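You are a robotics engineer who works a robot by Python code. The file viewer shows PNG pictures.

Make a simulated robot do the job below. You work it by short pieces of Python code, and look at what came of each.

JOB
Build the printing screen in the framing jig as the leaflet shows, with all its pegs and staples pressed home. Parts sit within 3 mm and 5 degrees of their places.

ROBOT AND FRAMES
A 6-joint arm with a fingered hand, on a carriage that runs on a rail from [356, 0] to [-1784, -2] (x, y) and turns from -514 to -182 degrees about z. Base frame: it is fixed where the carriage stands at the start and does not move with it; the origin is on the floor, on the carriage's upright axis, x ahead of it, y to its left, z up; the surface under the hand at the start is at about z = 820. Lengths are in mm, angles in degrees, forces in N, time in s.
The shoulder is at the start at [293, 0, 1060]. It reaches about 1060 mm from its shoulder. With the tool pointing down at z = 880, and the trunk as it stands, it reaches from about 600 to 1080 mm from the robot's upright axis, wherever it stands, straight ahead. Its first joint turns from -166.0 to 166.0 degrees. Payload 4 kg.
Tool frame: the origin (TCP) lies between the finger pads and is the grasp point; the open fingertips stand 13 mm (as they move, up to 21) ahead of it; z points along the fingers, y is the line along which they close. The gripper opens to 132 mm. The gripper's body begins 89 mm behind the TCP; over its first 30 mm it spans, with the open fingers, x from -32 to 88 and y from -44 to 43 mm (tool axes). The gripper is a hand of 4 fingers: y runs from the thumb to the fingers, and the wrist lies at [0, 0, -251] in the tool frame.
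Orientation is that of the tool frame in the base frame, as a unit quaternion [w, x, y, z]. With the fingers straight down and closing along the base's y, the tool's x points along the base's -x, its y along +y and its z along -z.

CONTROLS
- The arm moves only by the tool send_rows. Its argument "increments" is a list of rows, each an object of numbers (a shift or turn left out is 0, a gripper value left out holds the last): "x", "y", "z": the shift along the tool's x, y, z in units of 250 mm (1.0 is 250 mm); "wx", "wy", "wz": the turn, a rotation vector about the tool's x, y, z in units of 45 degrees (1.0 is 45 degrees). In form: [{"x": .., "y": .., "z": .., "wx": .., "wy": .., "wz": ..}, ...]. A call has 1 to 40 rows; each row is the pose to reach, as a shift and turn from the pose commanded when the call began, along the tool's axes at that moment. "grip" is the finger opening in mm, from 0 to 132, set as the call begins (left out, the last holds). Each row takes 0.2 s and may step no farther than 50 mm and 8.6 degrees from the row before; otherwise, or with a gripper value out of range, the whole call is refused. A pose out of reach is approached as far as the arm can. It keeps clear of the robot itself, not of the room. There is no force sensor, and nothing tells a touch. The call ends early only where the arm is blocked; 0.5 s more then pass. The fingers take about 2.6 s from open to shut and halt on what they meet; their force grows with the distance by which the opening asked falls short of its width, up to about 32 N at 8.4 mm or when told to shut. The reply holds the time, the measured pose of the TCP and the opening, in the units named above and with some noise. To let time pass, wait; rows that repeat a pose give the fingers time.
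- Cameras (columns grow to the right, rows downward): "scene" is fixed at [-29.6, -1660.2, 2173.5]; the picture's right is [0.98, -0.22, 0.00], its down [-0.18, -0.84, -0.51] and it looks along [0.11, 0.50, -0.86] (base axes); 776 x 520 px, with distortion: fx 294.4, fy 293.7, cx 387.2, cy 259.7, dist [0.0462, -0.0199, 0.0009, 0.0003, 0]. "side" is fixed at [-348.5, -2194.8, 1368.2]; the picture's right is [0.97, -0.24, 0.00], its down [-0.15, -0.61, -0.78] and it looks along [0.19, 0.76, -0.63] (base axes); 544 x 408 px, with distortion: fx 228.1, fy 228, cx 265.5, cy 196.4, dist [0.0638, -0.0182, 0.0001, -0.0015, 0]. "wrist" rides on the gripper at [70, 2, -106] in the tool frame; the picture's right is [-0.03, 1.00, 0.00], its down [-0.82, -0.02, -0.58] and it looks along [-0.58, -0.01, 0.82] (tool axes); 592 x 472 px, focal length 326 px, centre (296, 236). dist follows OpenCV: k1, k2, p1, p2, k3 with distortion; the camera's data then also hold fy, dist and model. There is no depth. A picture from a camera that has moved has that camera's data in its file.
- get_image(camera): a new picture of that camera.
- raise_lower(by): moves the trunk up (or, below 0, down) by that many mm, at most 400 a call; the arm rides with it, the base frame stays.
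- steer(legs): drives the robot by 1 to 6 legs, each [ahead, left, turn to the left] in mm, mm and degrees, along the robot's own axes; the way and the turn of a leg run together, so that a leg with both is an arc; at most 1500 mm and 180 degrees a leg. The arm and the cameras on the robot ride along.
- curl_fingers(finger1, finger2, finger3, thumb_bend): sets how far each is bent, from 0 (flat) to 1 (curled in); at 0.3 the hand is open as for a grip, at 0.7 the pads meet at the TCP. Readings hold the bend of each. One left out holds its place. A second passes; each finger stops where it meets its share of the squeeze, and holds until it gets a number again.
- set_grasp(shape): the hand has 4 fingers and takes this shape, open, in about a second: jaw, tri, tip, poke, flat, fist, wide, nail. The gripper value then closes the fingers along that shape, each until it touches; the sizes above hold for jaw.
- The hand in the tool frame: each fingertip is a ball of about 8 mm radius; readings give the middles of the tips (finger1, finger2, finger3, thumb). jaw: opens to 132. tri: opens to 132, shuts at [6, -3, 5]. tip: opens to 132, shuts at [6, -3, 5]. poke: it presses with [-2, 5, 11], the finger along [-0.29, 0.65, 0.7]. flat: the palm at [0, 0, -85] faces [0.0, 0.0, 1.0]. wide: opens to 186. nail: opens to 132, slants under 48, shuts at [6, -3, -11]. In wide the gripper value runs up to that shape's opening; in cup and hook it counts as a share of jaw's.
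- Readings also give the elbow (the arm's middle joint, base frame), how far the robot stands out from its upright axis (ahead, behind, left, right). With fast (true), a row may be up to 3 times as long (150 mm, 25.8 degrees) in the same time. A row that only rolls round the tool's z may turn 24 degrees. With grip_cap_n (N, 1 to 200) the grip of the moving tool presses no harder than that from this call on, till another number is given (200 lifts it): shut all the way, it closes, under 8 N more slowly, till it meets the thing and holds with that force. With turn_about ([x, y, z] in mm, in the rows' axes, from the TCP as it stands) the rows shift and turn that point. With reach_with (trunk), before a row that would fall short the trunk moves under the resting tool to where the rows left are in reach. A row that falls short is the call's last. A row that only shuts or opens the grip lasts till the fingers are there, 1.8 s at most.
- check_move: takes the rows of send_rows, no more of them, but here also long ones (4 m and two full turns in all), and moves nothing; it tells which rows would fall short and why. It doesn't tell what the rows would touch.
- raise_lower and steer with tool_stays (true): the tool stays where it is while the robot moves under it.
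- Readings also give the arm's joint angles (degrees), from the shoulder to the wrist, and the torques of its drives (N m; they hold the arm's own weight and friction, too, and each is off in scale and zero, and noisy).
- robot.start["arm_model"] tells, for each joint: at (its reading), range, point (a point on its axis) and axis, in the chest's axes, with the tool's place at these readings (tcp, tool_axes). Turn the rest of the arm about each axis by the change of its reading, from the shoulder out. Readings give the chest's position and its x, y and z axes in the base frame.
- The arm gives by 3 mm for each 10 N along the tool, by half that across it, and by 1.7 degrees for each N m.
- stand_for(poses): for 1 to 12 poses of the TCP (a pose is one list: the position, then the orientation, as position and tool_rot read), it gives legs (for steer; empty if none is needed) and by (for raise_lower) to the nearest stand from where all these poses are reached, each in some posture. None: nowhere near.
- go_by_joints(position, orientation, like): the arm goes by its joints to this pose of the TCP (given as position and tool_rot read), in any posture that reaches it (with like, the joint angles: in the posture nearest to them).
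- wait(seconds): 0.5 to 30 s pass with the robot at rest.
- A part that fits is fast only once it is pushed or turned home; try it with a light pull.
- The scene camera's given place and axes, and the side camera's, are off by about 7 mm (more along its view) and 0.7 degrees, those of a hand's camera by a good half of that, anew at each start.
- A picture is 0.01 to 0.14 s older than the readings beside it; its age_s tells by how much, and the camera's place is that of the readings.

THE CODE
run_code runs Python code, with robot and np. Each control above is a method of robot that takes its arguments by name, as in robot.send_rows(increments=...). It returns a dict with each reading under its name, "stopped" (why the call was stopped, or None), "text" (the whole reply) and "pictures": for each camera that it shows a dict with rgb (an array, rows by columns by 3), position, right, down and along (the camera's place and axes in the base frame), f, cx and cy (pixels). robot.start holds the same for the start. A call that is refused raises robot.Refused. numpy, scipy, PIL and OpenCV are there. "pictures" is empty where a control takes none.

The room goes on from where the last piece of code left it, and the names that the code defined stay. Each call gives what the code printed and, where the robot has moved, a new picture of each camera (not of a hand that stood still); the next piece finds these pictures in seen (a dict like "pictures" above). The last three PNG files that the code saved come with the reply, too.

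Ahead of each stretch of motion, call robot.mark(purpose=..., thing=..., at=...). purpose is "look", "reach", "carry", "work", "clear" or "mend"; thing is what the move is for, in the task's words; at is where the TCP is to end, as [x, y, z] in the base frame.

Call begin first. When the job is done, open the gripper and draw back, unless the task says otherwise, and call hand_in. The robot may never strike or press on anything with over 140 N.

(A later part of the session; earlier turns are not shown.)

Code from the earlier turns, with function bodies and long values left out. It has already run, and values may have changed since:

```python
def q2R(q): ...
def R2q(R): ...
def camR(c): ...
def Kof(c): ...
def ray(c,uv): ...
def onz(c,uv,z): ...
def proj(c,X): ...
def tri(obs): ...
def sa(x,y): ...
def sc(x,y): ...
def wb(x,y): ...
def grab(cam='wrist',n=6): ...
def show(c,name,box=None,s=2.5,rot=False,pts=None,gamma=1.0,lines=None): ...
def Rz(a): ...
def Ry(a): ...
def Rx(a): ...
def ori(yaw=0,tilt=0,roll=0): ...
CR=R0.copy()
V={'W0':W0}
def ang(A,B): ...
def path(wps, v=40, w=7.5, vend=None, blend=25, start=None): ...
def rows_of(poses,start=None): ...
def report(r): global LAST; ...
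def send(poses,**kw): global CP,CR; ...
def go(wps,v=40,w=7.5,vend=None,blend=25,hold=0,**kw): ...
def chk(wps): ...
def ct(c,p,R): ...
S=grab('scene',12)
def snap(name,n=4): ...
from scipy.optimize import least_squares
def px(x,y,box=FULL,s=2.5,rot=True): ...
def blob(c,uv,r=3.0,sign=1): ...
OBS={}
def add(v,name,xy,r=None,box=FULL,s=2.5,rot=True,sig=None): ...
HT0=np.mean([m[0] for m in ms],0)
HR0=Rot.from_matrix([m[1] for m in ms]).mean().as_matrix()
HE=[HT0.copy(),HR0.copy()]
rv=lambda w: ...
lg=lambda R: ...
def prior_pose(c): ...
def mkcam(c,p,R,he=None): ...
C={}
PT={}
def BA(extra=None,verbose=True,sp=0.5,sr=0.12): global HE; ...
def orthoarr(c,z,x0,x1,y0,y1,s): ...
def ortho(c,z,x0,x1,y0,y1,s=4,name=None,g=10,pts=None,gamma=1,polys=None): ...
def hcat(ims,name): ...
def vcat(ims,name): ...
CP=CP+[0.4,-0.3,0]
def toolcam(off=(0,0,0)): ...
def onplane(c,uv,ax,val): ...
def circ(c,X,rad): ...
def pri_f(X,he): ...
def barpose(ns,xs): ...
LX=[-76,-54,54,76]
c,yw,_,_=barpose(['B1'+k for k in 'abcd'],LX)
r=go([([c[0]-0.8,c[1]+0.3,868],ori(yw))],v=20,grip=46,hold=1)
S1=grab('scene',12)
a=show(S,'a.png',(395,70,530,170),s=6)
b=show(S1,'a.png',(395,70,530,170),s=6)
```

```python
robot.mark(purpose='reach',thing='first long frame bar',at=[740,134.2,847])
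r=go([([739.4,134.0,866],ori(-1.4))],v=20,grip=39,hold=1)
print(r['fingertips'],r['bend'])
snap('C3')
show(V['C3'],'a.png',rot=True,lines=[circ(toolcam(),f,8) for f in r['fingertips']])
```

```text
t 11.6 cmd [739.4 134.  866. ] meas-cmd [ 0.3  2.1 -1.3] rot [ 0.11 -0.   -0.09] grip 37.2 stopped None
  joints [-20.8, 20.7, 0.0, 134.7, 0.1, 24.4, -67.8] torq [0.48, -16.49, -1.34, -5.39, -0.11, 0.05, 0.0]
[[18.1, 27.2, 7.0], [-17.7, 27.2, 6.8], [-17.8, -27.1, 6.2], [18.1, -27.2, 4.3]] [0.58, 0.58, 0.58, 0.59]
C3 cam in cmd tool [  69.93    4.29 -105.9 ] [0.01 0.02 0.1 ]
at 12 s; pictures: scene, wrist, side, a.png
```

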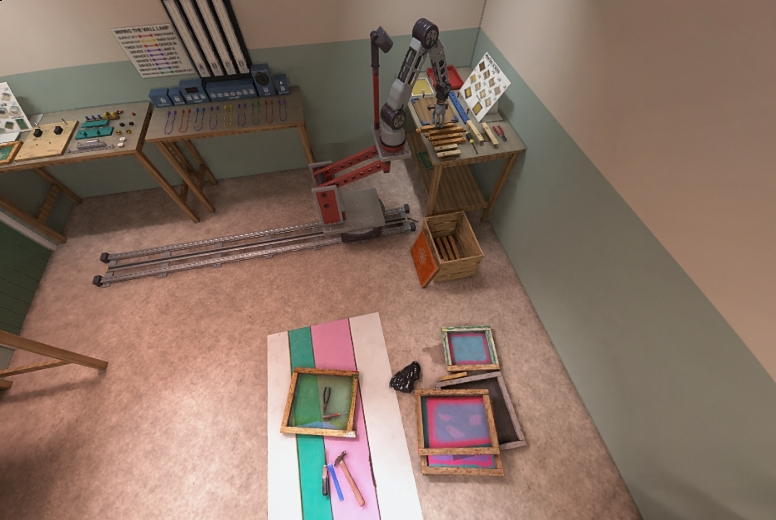

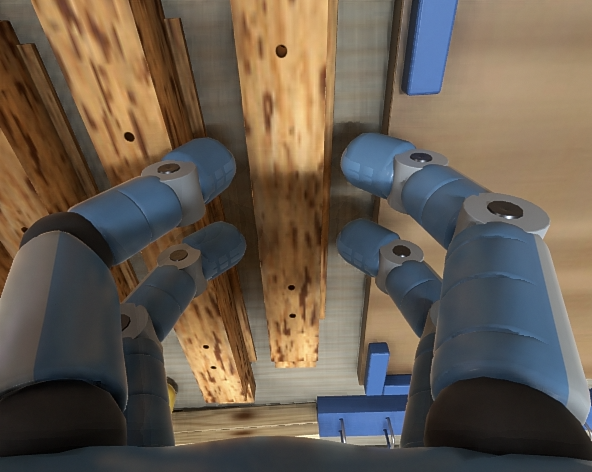

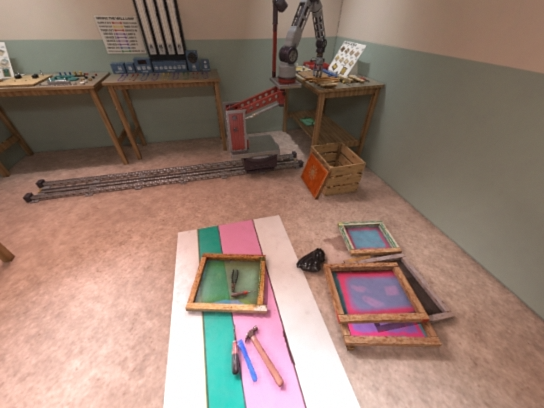

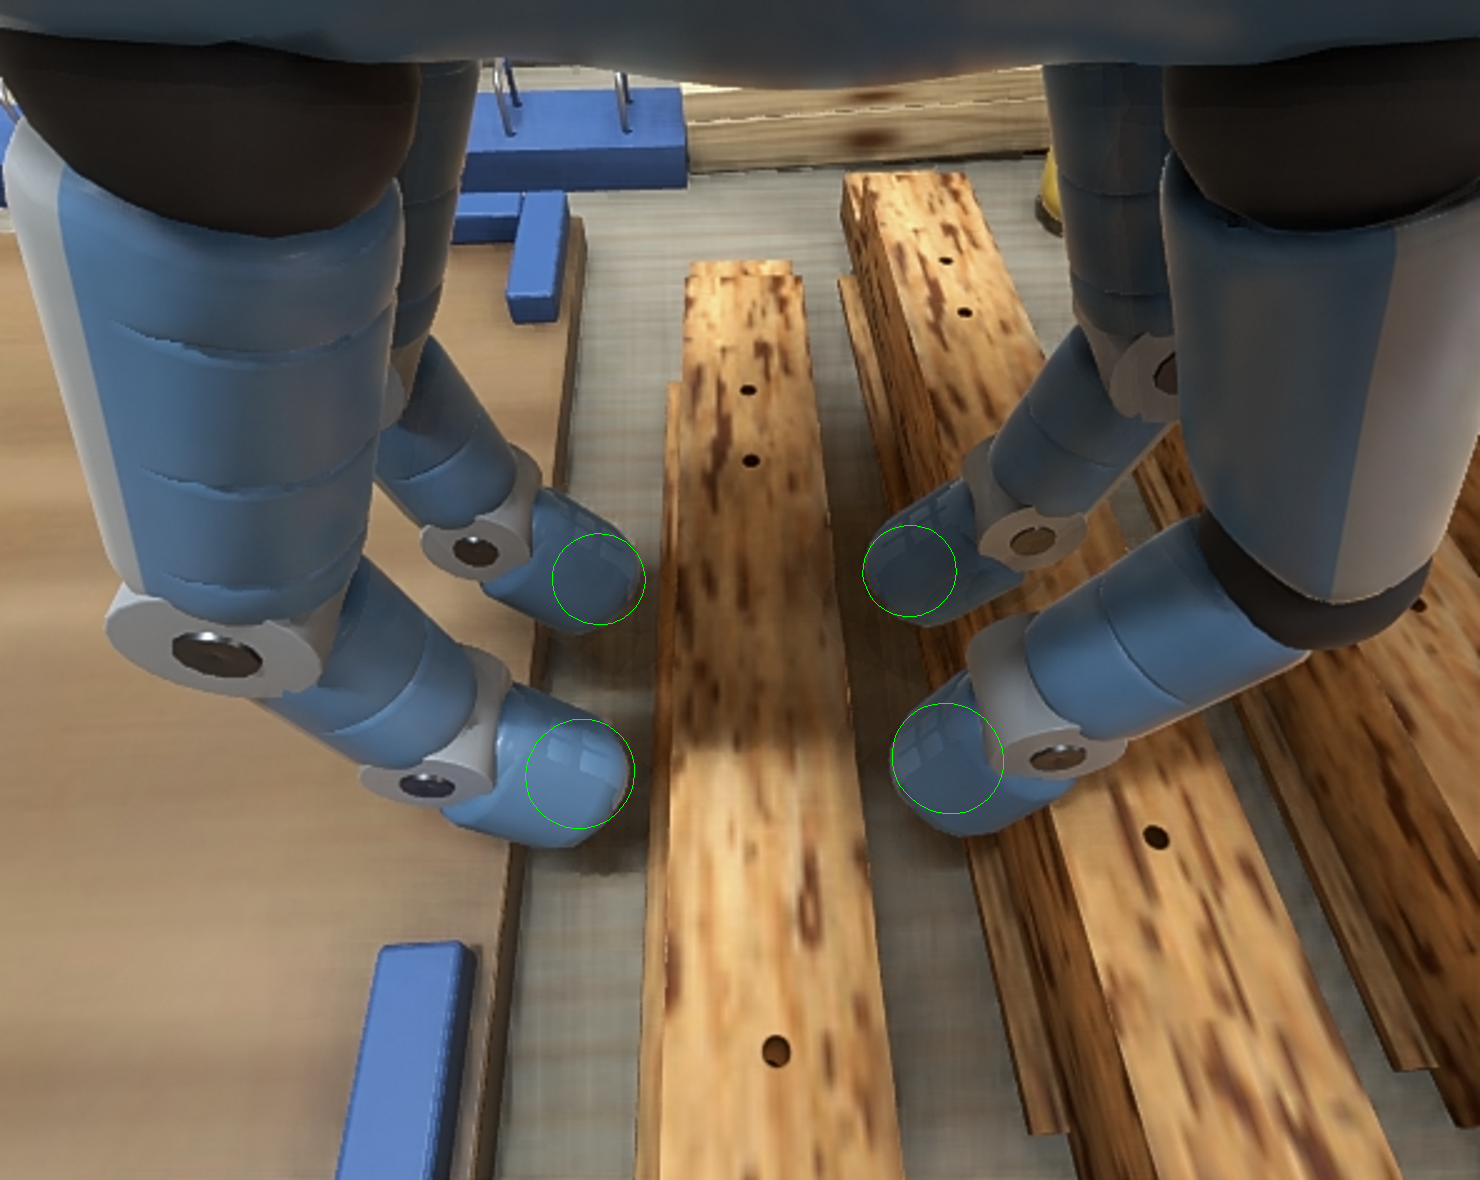

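```python
for n,xy,rr in [('B2b',(1156,837),8),('B2c',(964,312),4),('B2d',(946,260),4),('B1xc',(751,461),5),('B1xd',(748,390),5),('B3b',(1418,605),4)]:
    add('C3',n,xy,rr)
add('C2','B1xc',(752,724),6);add('C2','B1xd',(751,614),6)
BA(pri_f)
hb=onz(C['C3'],px(776,1051),850.4);print(hb,PT['B1xc'],PT['B1xd'])
PT['B1xb']=hb
c,yw,sc_,sl=barpose(['B1xb','B1xc','B1xd'],LX[1:]);print(c,yw,sc_,sl)
print('bar in tool',C['C3']['tR'].T@(c-C['C3']['tp']))
```

```text
HE delta [-2.86  2.34 -1.94 -0.09  0.64 -0.27] sd [0.93 0.39 0.93 0.14 0.13 0.15] rms 3.5732107060350033
A [-0.16  0.33  1.25  0.04 -0.12  0.06] vs cmd [-1.21 -0.14  0.74] [ 0.12 -0.03  0.07]
B [-0.16 -0.06  0.08  0.05 -0.06  0.04] vs cmd [ 0.36 -0.29  0.3 ] [0.14 0.09 0.01]
C1 [-2.94  0.02  0.56 -0.03 -0.02  0.01] vs cmd [-2.08 -0.13  0.39] [ 0.02  0.15 -0.15]
C2 [-3.32  0.78  0.62 -0.03  0.12 -0.07] vs cmd [-2.51  1.41  0.08] [ 0.    0.31 -0.21]
C3 [ 6.6  -0.53 -3.07  0.19  0.21 -0.01] vs cmd [ 6.7   0.8  -3.68] [ 0.21  0.22 -0.07]
W0 [-0.01 -0.54  0.56 -0.21 -0.02 -0.01] vs cmd [-0.23 -0.55  0.25] [-0.23 -0.02  0.04]
  out ('C3', 'B2b') [ 7.68 35.95]
  out ('C3', 'B2c') [-4.65 -1.13]
  out ('C3', 'B2d') [-3.95 -0.17]
  out ('C3', 'B3b') [ 8.23 29.79]
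[689.74 136.29 850.4 ] [784.84 134.23 859.23] [806.65 133.64 856.84]
[737.78 135.23 853.97] -1.2835254019257445 0.8955316551849025 3.428870923298615
bar in tool [8.29 0.19 8.38]
at 12 s; pictures: none, as the robot has not moved
```

```python
OBS[('C3','B2a')]=OBS.pop(('C3','B2b'));OBS[('C3','B3a')]=OBS.pop(('C3','B3b'))
BA(pri_f)
hb=onz(C['C3'],px(776,1051),850.4);print(hb,PT['B1xc'],PT['B1xd'])
PT['B1xb']=hb
c,yw,sc_,sl=barpose(['B1xb','B1xc','B1xd'],LX[1:]);print(c,yw,sc_,sl)
print('bar in tool',C['C3']['tR'].T@(c-C['C3']['tp']))
```

```text
HE delta [-2.83  2.25 -1.93 -0.02 -0.14 -0.16] sd [0.93 0.39 0.93 0.13 0.12 0.14] rms 0.12712435296664418
A [-0.23  0.38  0.19  0.04  0.01 -0.01] vs cmd [-1.28 -0.09 -0.32] [ 0.13  0.11 -0.  ]
B [ 0.25 -0.11 -0.15  0.    0.01 -0.02] vs cmd [ 0.77 -0.34  0.08] [ 0.09  0.17 -0.05]
C1 [-0.34 -0.11  0.22  0.01  0.02 -0.01] vs cmd [ 0.52 -0.26  0.05] [ 0.06  0.19 -0.17]
C2 [-0.35  0.33 -0.35  0.03  0.03 -0.01] vs cmd [ 0.46  0.97 -0.9 ] [ 0.06  0.22 -0.15]
C3 [ 0.67 -0.38 -0.12  0.01 -0.1   0.08] vs cmd [ 0.77  0.95 -0.73] [ 0.03 -0.09  0.02]
W0 [ 0.   -0.12  0.2  -0.09  0.02 -0.01] vs cmd [-0.21 -0.13 -0.11] [-0.11  0.01  0.03]
[685.77 135.9  850.4 ] [793.55 133.14 850.41] [815.58 132.58 850.37]
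[739.67 134.52 850.4 ] -1.4642785076932308 0.9986699595984476 -0.006950017851469106
bar in tool [ 0.51 -0.45 14.87]
at 12 s; pictures: none, as the robot has not moved
```

```python
def grip(w,n=1,**kw):
    r=send([(CP.copy(),CR.copy())]*n,grip=w,**kw); print('  tips',r['fingertips'],r['bend']); return r
r=go([([739.2,133.8,848.3],ori(-1.45))],v=15)
snap('C4',2)
r=grip(18,2)
snap('C5')
show(V['C5'],'a.png',rot=True,lines=[circ(toolcam(),f,8) for f in r['fingertips']])
```

```text
t 12.5 cmd [739.2 133.8 848.3] meas-cmd [0.1 0.3 0.7] rot [-0.   -0.11  0.07] grip 37.1 stopped None
  joints [-20.8, 23.0, 0.0, 135.2, -0.1, 21.7, -67.6] torq [0.11, -16.31, -1.14, -3.98, -0.29, 0.02, 0.07]
C4 cam in cmd tool [  69.91    3.43 -106.6 ] [ 0.04 -0.12 -0.09]
t 13.9 cmd [739.2 133.8 848.3] meas-cmd [-0.7  1.  -1.2] rot [ 0.11 -0.   -0.04] grip 25.2 stopped None
  joints [-20.7, 23.2, 0.0, 135.3, 0.2, 21.5, -68.1] torq [0.18, -17.86, -1.14, -5.28, -0.19, 0.09, 0.05]
  tips [[17.5, 19.7, 4.9], [-18.6, 19.5, 4.9], [-18.3, -18.6, 4.1], [18.3, -18.8, 4.7]] [0.63, 0.63, 0.64, 0.63]
C5 cam in cmd tool [  69.81    3.43 -105.8 ] [-0.11  0.04 -0.03]
at 14 s; pictures: scene, wrist, side, a.png
```

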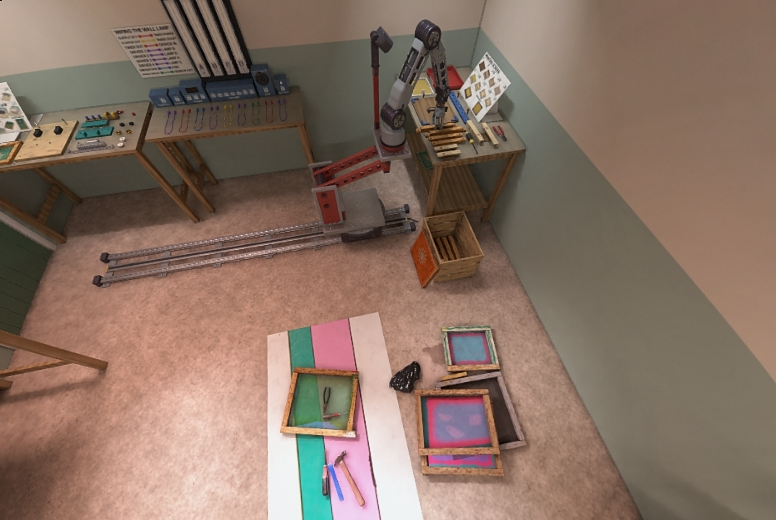

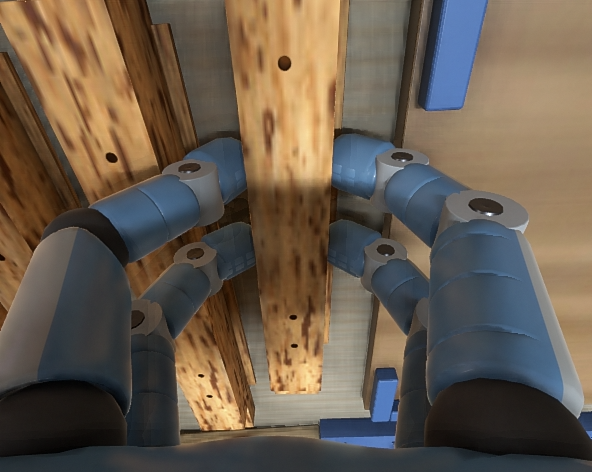

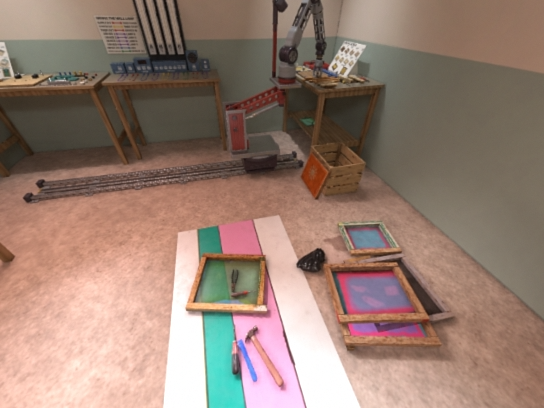

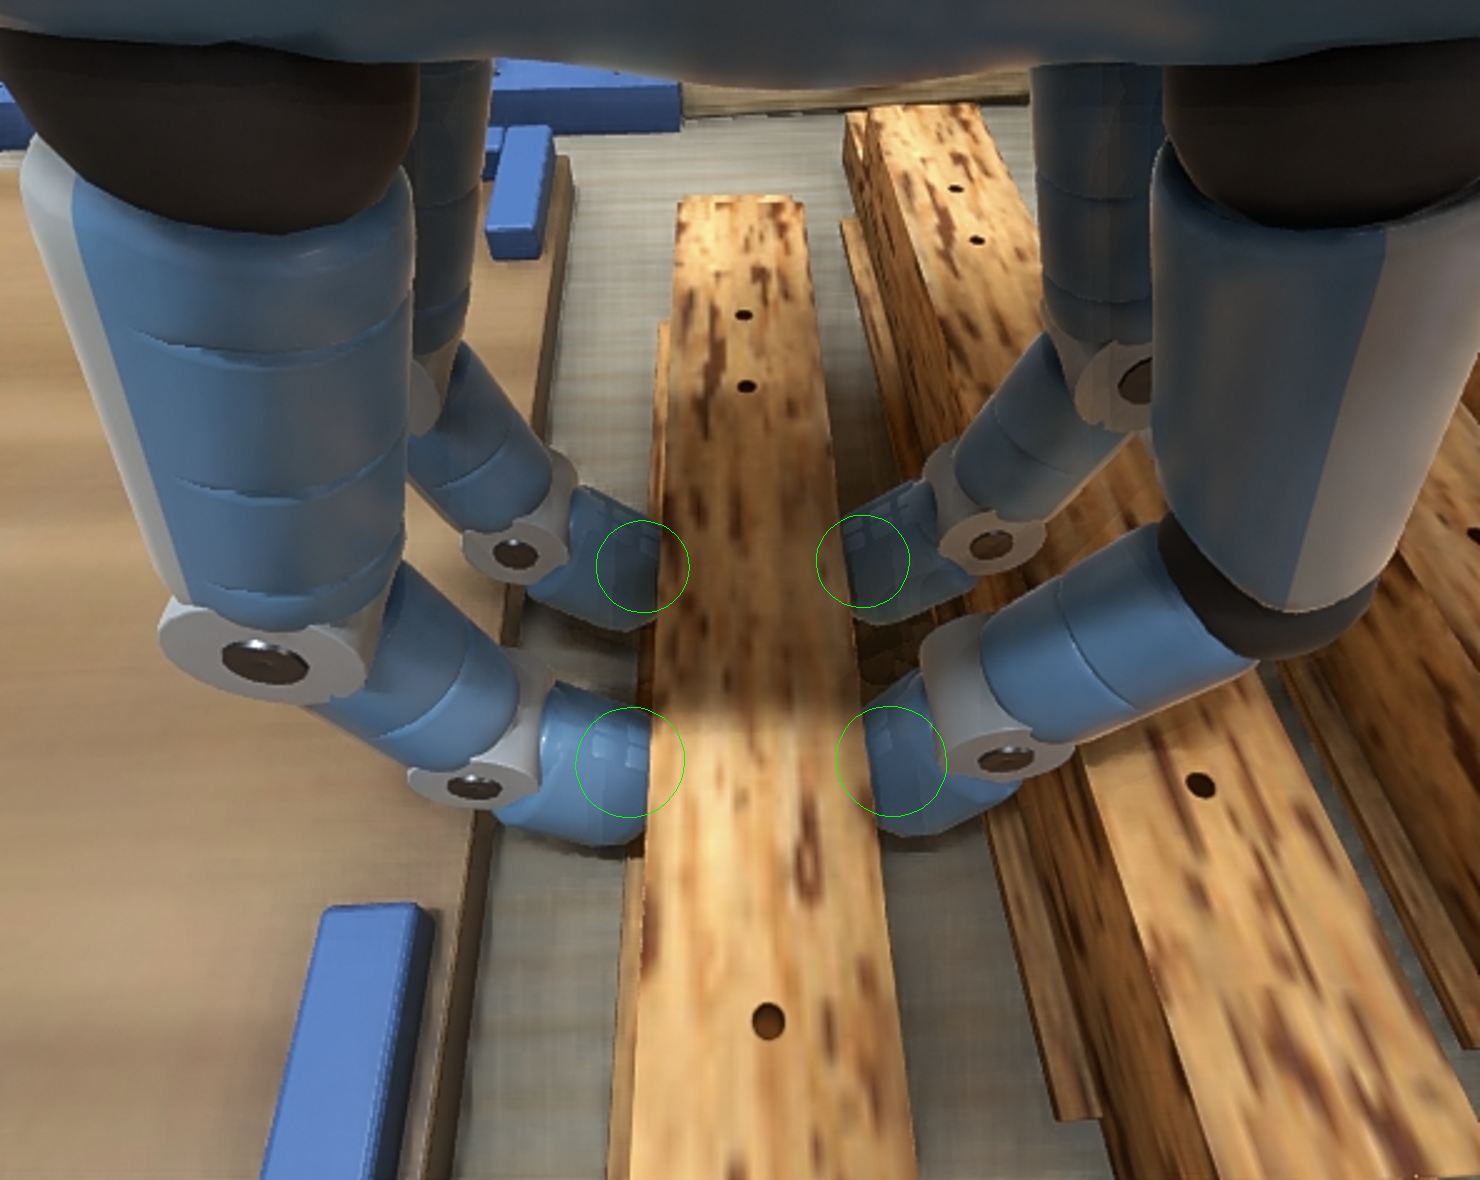

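```python
def holes_in_tool(c,uvs,xs,rad,z0=-2.0,fixz=True):
    # holes on the line y=const of the held part; returns centre (tool), yaw, pitch
    tc=toolcam(); U=np.array([blob(c,u,r_) if r_ else u for u,r_ in zip(uvs,rad)])
    def model(p): return p[:3]+np.outer(xs,Rz(p[3])@Ry(p[4])@[-1,0,0])
    f=lambda p: np.r_[(proj(tc,model(p))-U).ravel()/.2,(p[2]-z0)/(0.3 if fixz else 5),p[4]/(0.2 if fixz else 5)]
    s=least_squares(f,[0,0,z0,0,0]); print('part in tool xyz,yaw,pitch',s.x,'res',s.fun[:-2]*.2); return s.x,U
g1,U1=holes_in_tool(V['C5'],[px(768,1021),px(746,386),px(744,315)],LX[1:],[None,5,5],-2.5)
holes_in_tool(V['C5'],[px(768,1021),px(746,386),px(744,315)],LX[1:],[None,5,5],-2.5,False)
JC=np.array([781.3+2.9,343.2+2.4]);JY=0.15
robot.mark(purpose='carry',thing='first long frame bar',at=[889,346,857])
r=go([(CP+[0,0,65],None),([850,300,915],ori(70)),([887,346,895],ori(90.15))],v=35,blend=25,hold=1)
snap('D1')
show(V['D1'],'a.png',rot=True)
holes_in_tool(V['D1'],U1,LX[1:],[None,5,5],-2.5,False)
```

```text
part in tool xyz,yaw,pitch [-0.83  0.82 -3.19  0.32 -0.38] res [-0.    0.07  0.05 -0.18 -0.05 -0.04]
part in tool xyz,yaw,pitch [-0.73  0.83 -3.62  0.33 -0.14] res [-0.01  0.    0.05 -0.01 -0.05  0.  ]
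t 17.6 cmd [887. 346. 895.] meas-cmd [ 0.6  0.6 -1.2] rot [ 0.16 -0.16 -0.15] grip 25.5 stopped None
  joints [-34.5, 39.4, 0.0, 91.6, 0.2, 48.9, -145.7] torq [-0.29, -26.39, -1.09, -8.8, -0.21, -0.1, 0.02]
D1 cam in cmd tool [  70.      0.48 -105.  ] [ 0.09 -0.26  0.07]
part in tool xyz,yaw,pitch [-0.65  0.89 -4.02  0.29  0.05] res [ 0.    0.   -0.04 -0.01  0.04  0.  ]
at 18 s; pictures: scene, wrist, side, a.png
```

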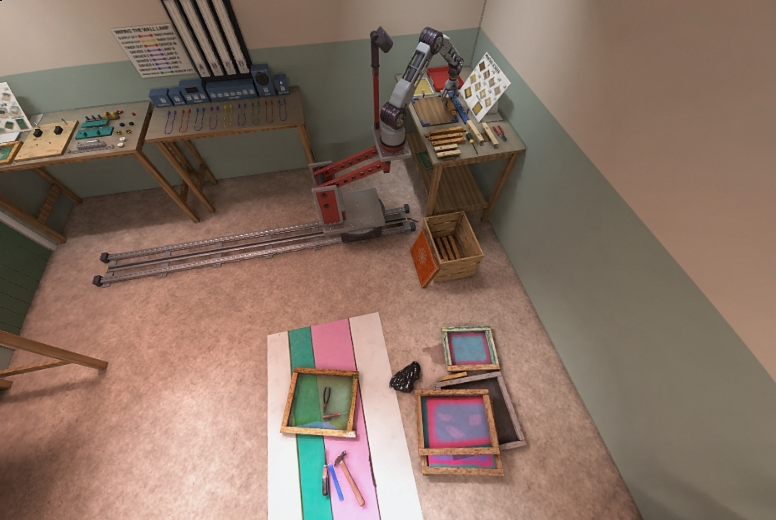

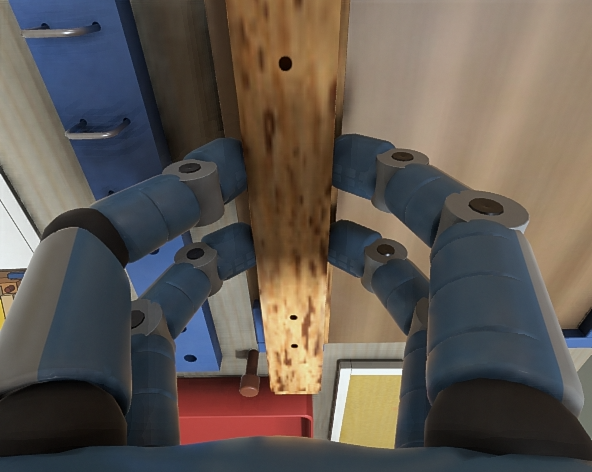

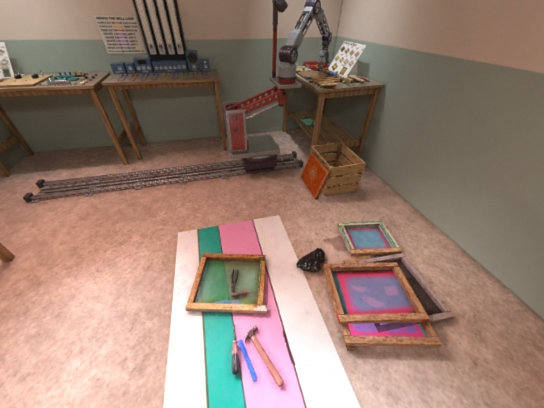

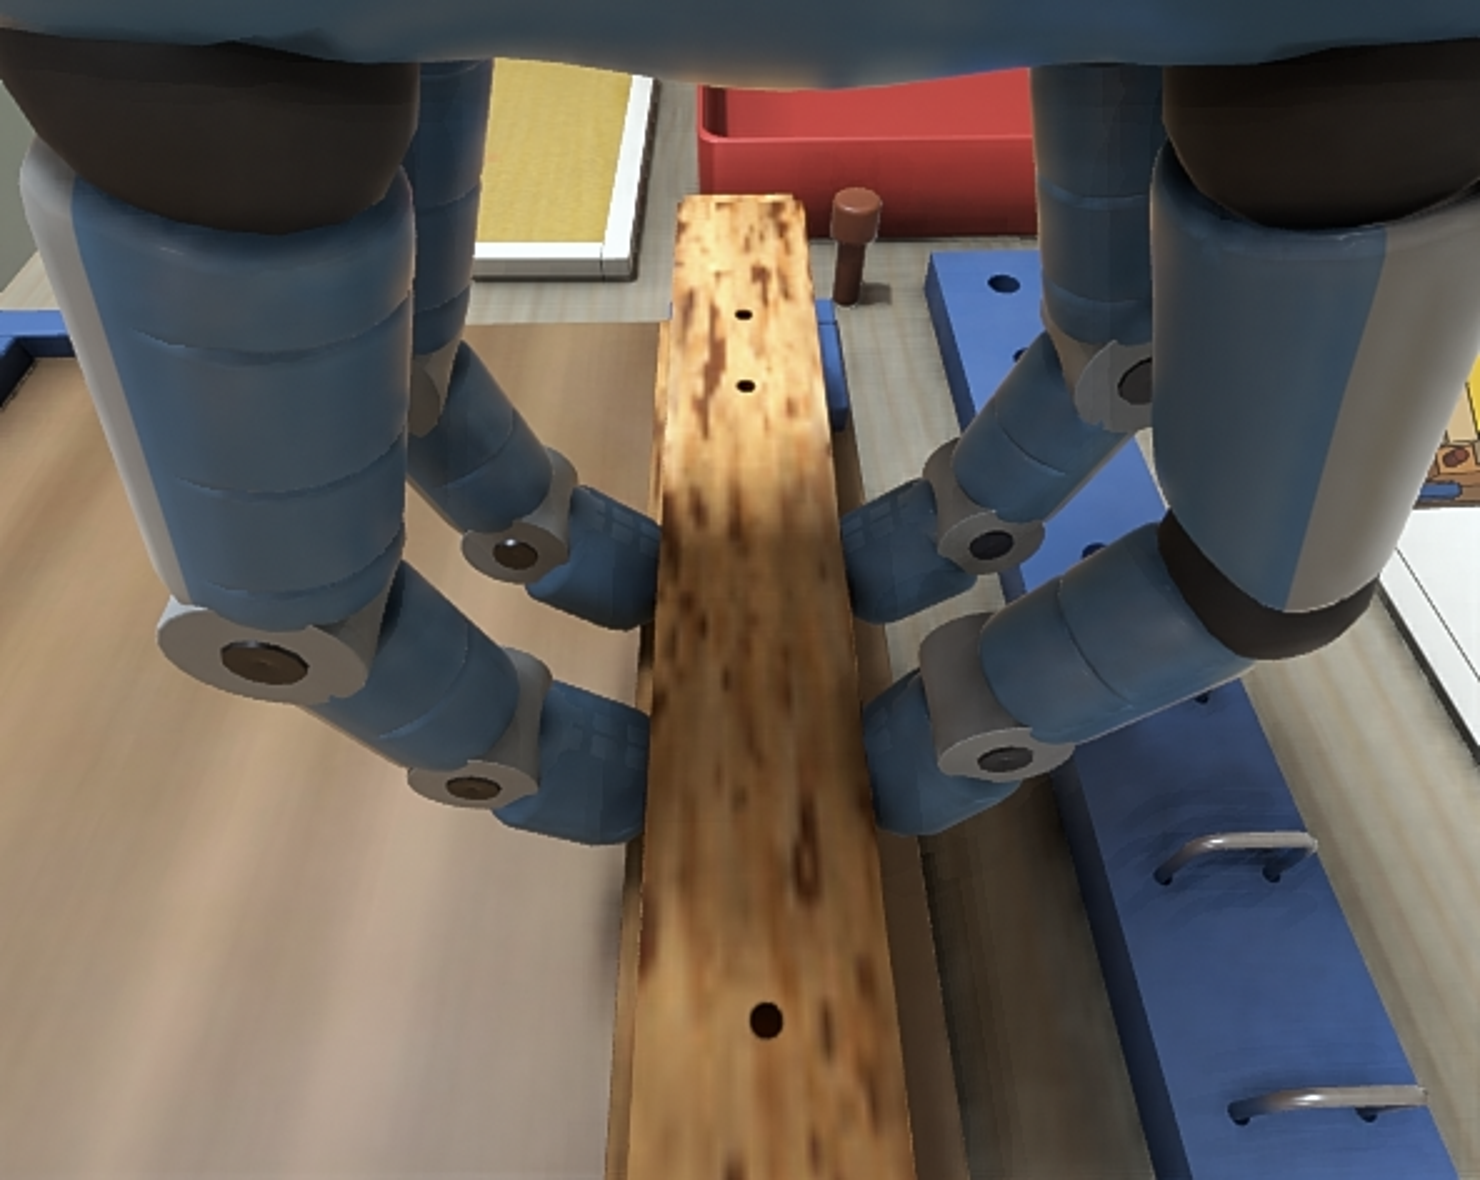

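```python
def reg(v): C[v]=mkcam(V[v],*prior_pose(V[v]))
reg('D1')
vcat([ortho(C[v],838,945,1005,135,345,7) for v in ['W0','B','C1']],'a.png')
vcat([ortho(C[v],838,945,1005,270,480,7) for v in ['W0','D1']]+[ortho(C[v],838,945,1005,135,345,7) for v in ['C2']],'b.png')
hcat([ortho(C['D1'],841.5,855,925,450,535,8),ortho(C['D1'],841.5,640,710,450,535,8),ortho(C['W0'],841.5,640,710,450,515,8)],'c.png')
```

```text
at 18 s; pictures: a.png, b.png, c.png
```

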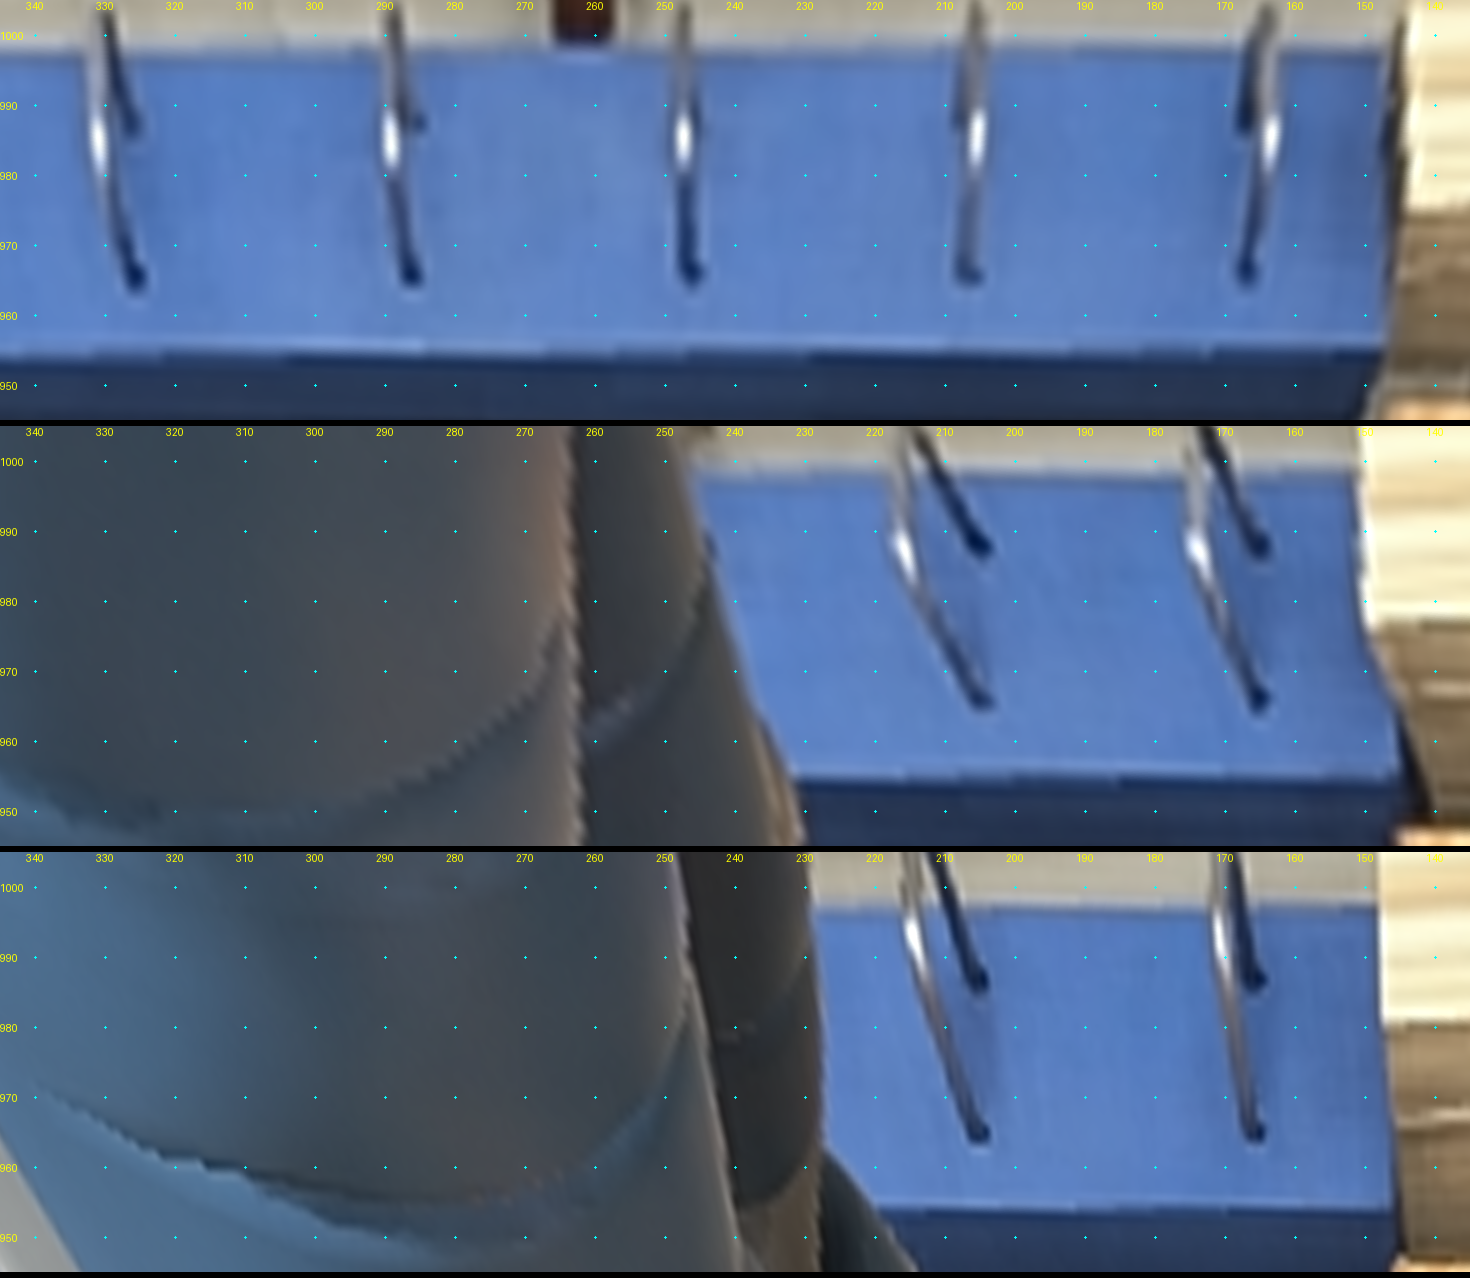

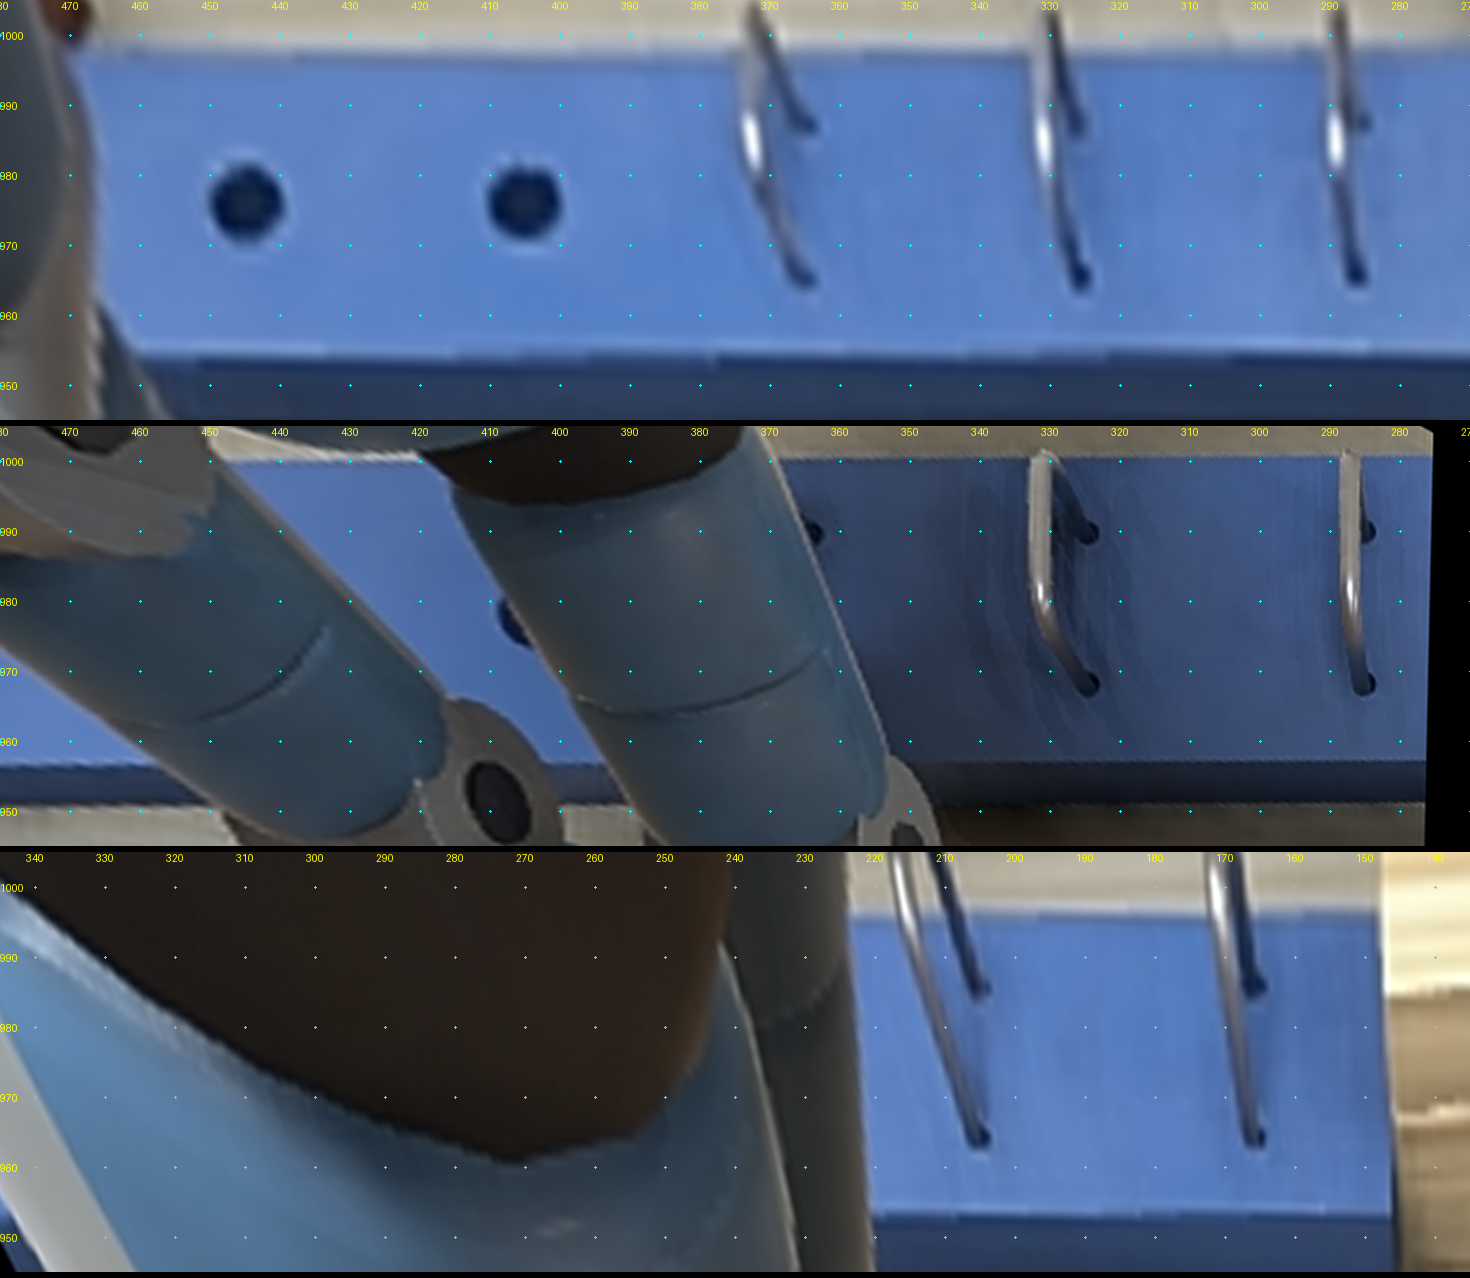

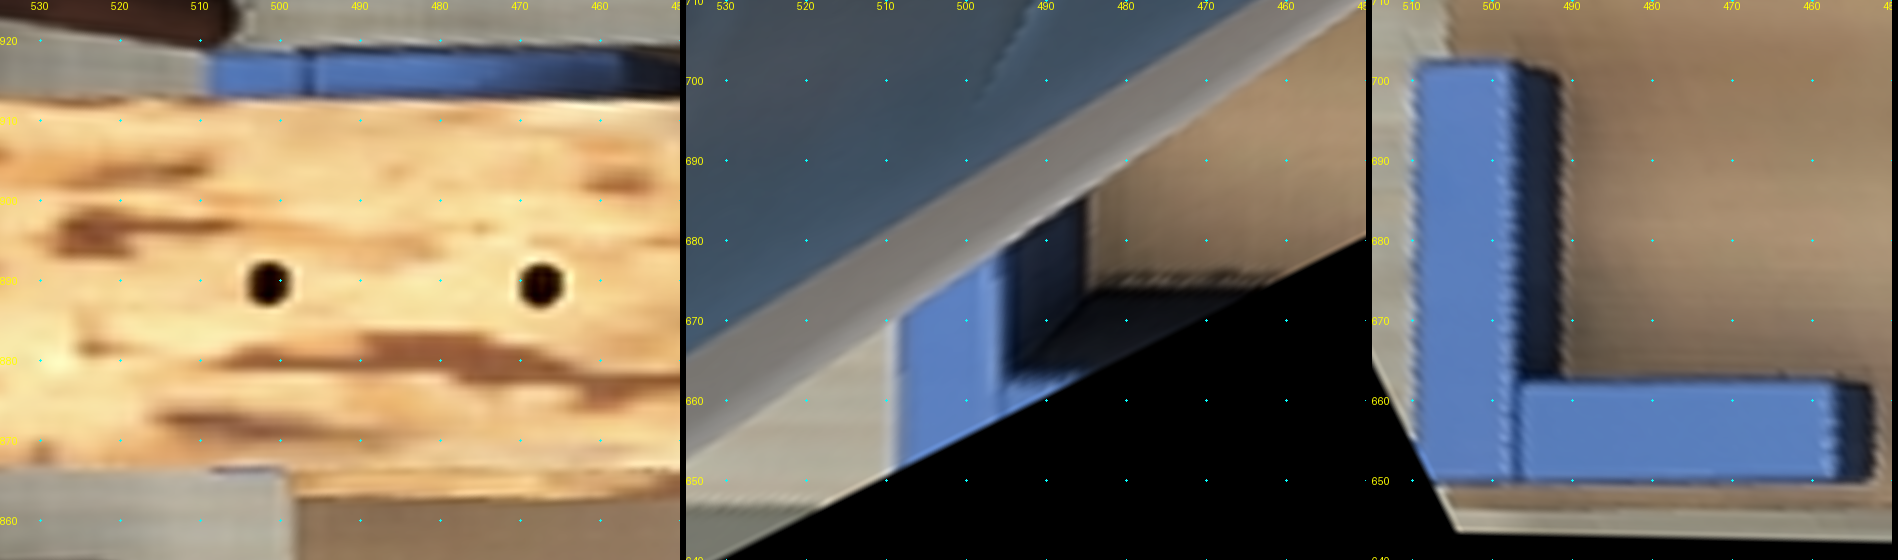

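```python
def addo(v,z,sig=0.4,**kw):
    for n,xy in kw.items(): OBS[(v,n)]=(proj(C[v],[xy[0],xy[1],z]),sig)
addo('W0',838,R1n=(966.3,167.0),R1f=(987.5,167.0),R2n=(965.8,206.6),R3n=(966.2,246.3),R4n=(965.8,286.3),R4f=(987.4,285.6),R5n=(965.5,325.7),R6n=(965.3,365.2),R6f=(987.3,365.2))
addo('W0',838,0.2,H1=(976.0,405.0),H2=(976.0,444.8))
addo('B',838,R1n=(966,165.2),R1f=(987.8,165.0),R2n=(966,205.0),R2f=(987.9,205.2))
addo('C1',838,R1n=(965.1,165.7),R1f=(986.9,165.7),R2n=(964.9,205.3),R2f=(986.5,205.2))
addo('C2',838,R1n=(964.2,165.8),R1f=(986,165.8),R2n=(964.2,205.2),R2f=(985.5,205.2))
addo('D1',838,0.5,R4n=(968.1,285.1),R4f=(989.8,285.1),R5n=(968.2,324.6),R5f=(989.8,324.6),R6f=(989.7,364.0))
add('D1','H4',(1003,284),9)
zz=841.5
hcat([ortho(C[v],zz,640,710,175,245,8) for v in ['W0','A','C3']],'a.png')
hcat([ortho(C[v],zz,856,926,175,245,8) for v in ['W0','B','C2']],'b.png')
```

```text
at 18 s; pictures: a.png, b.png
```

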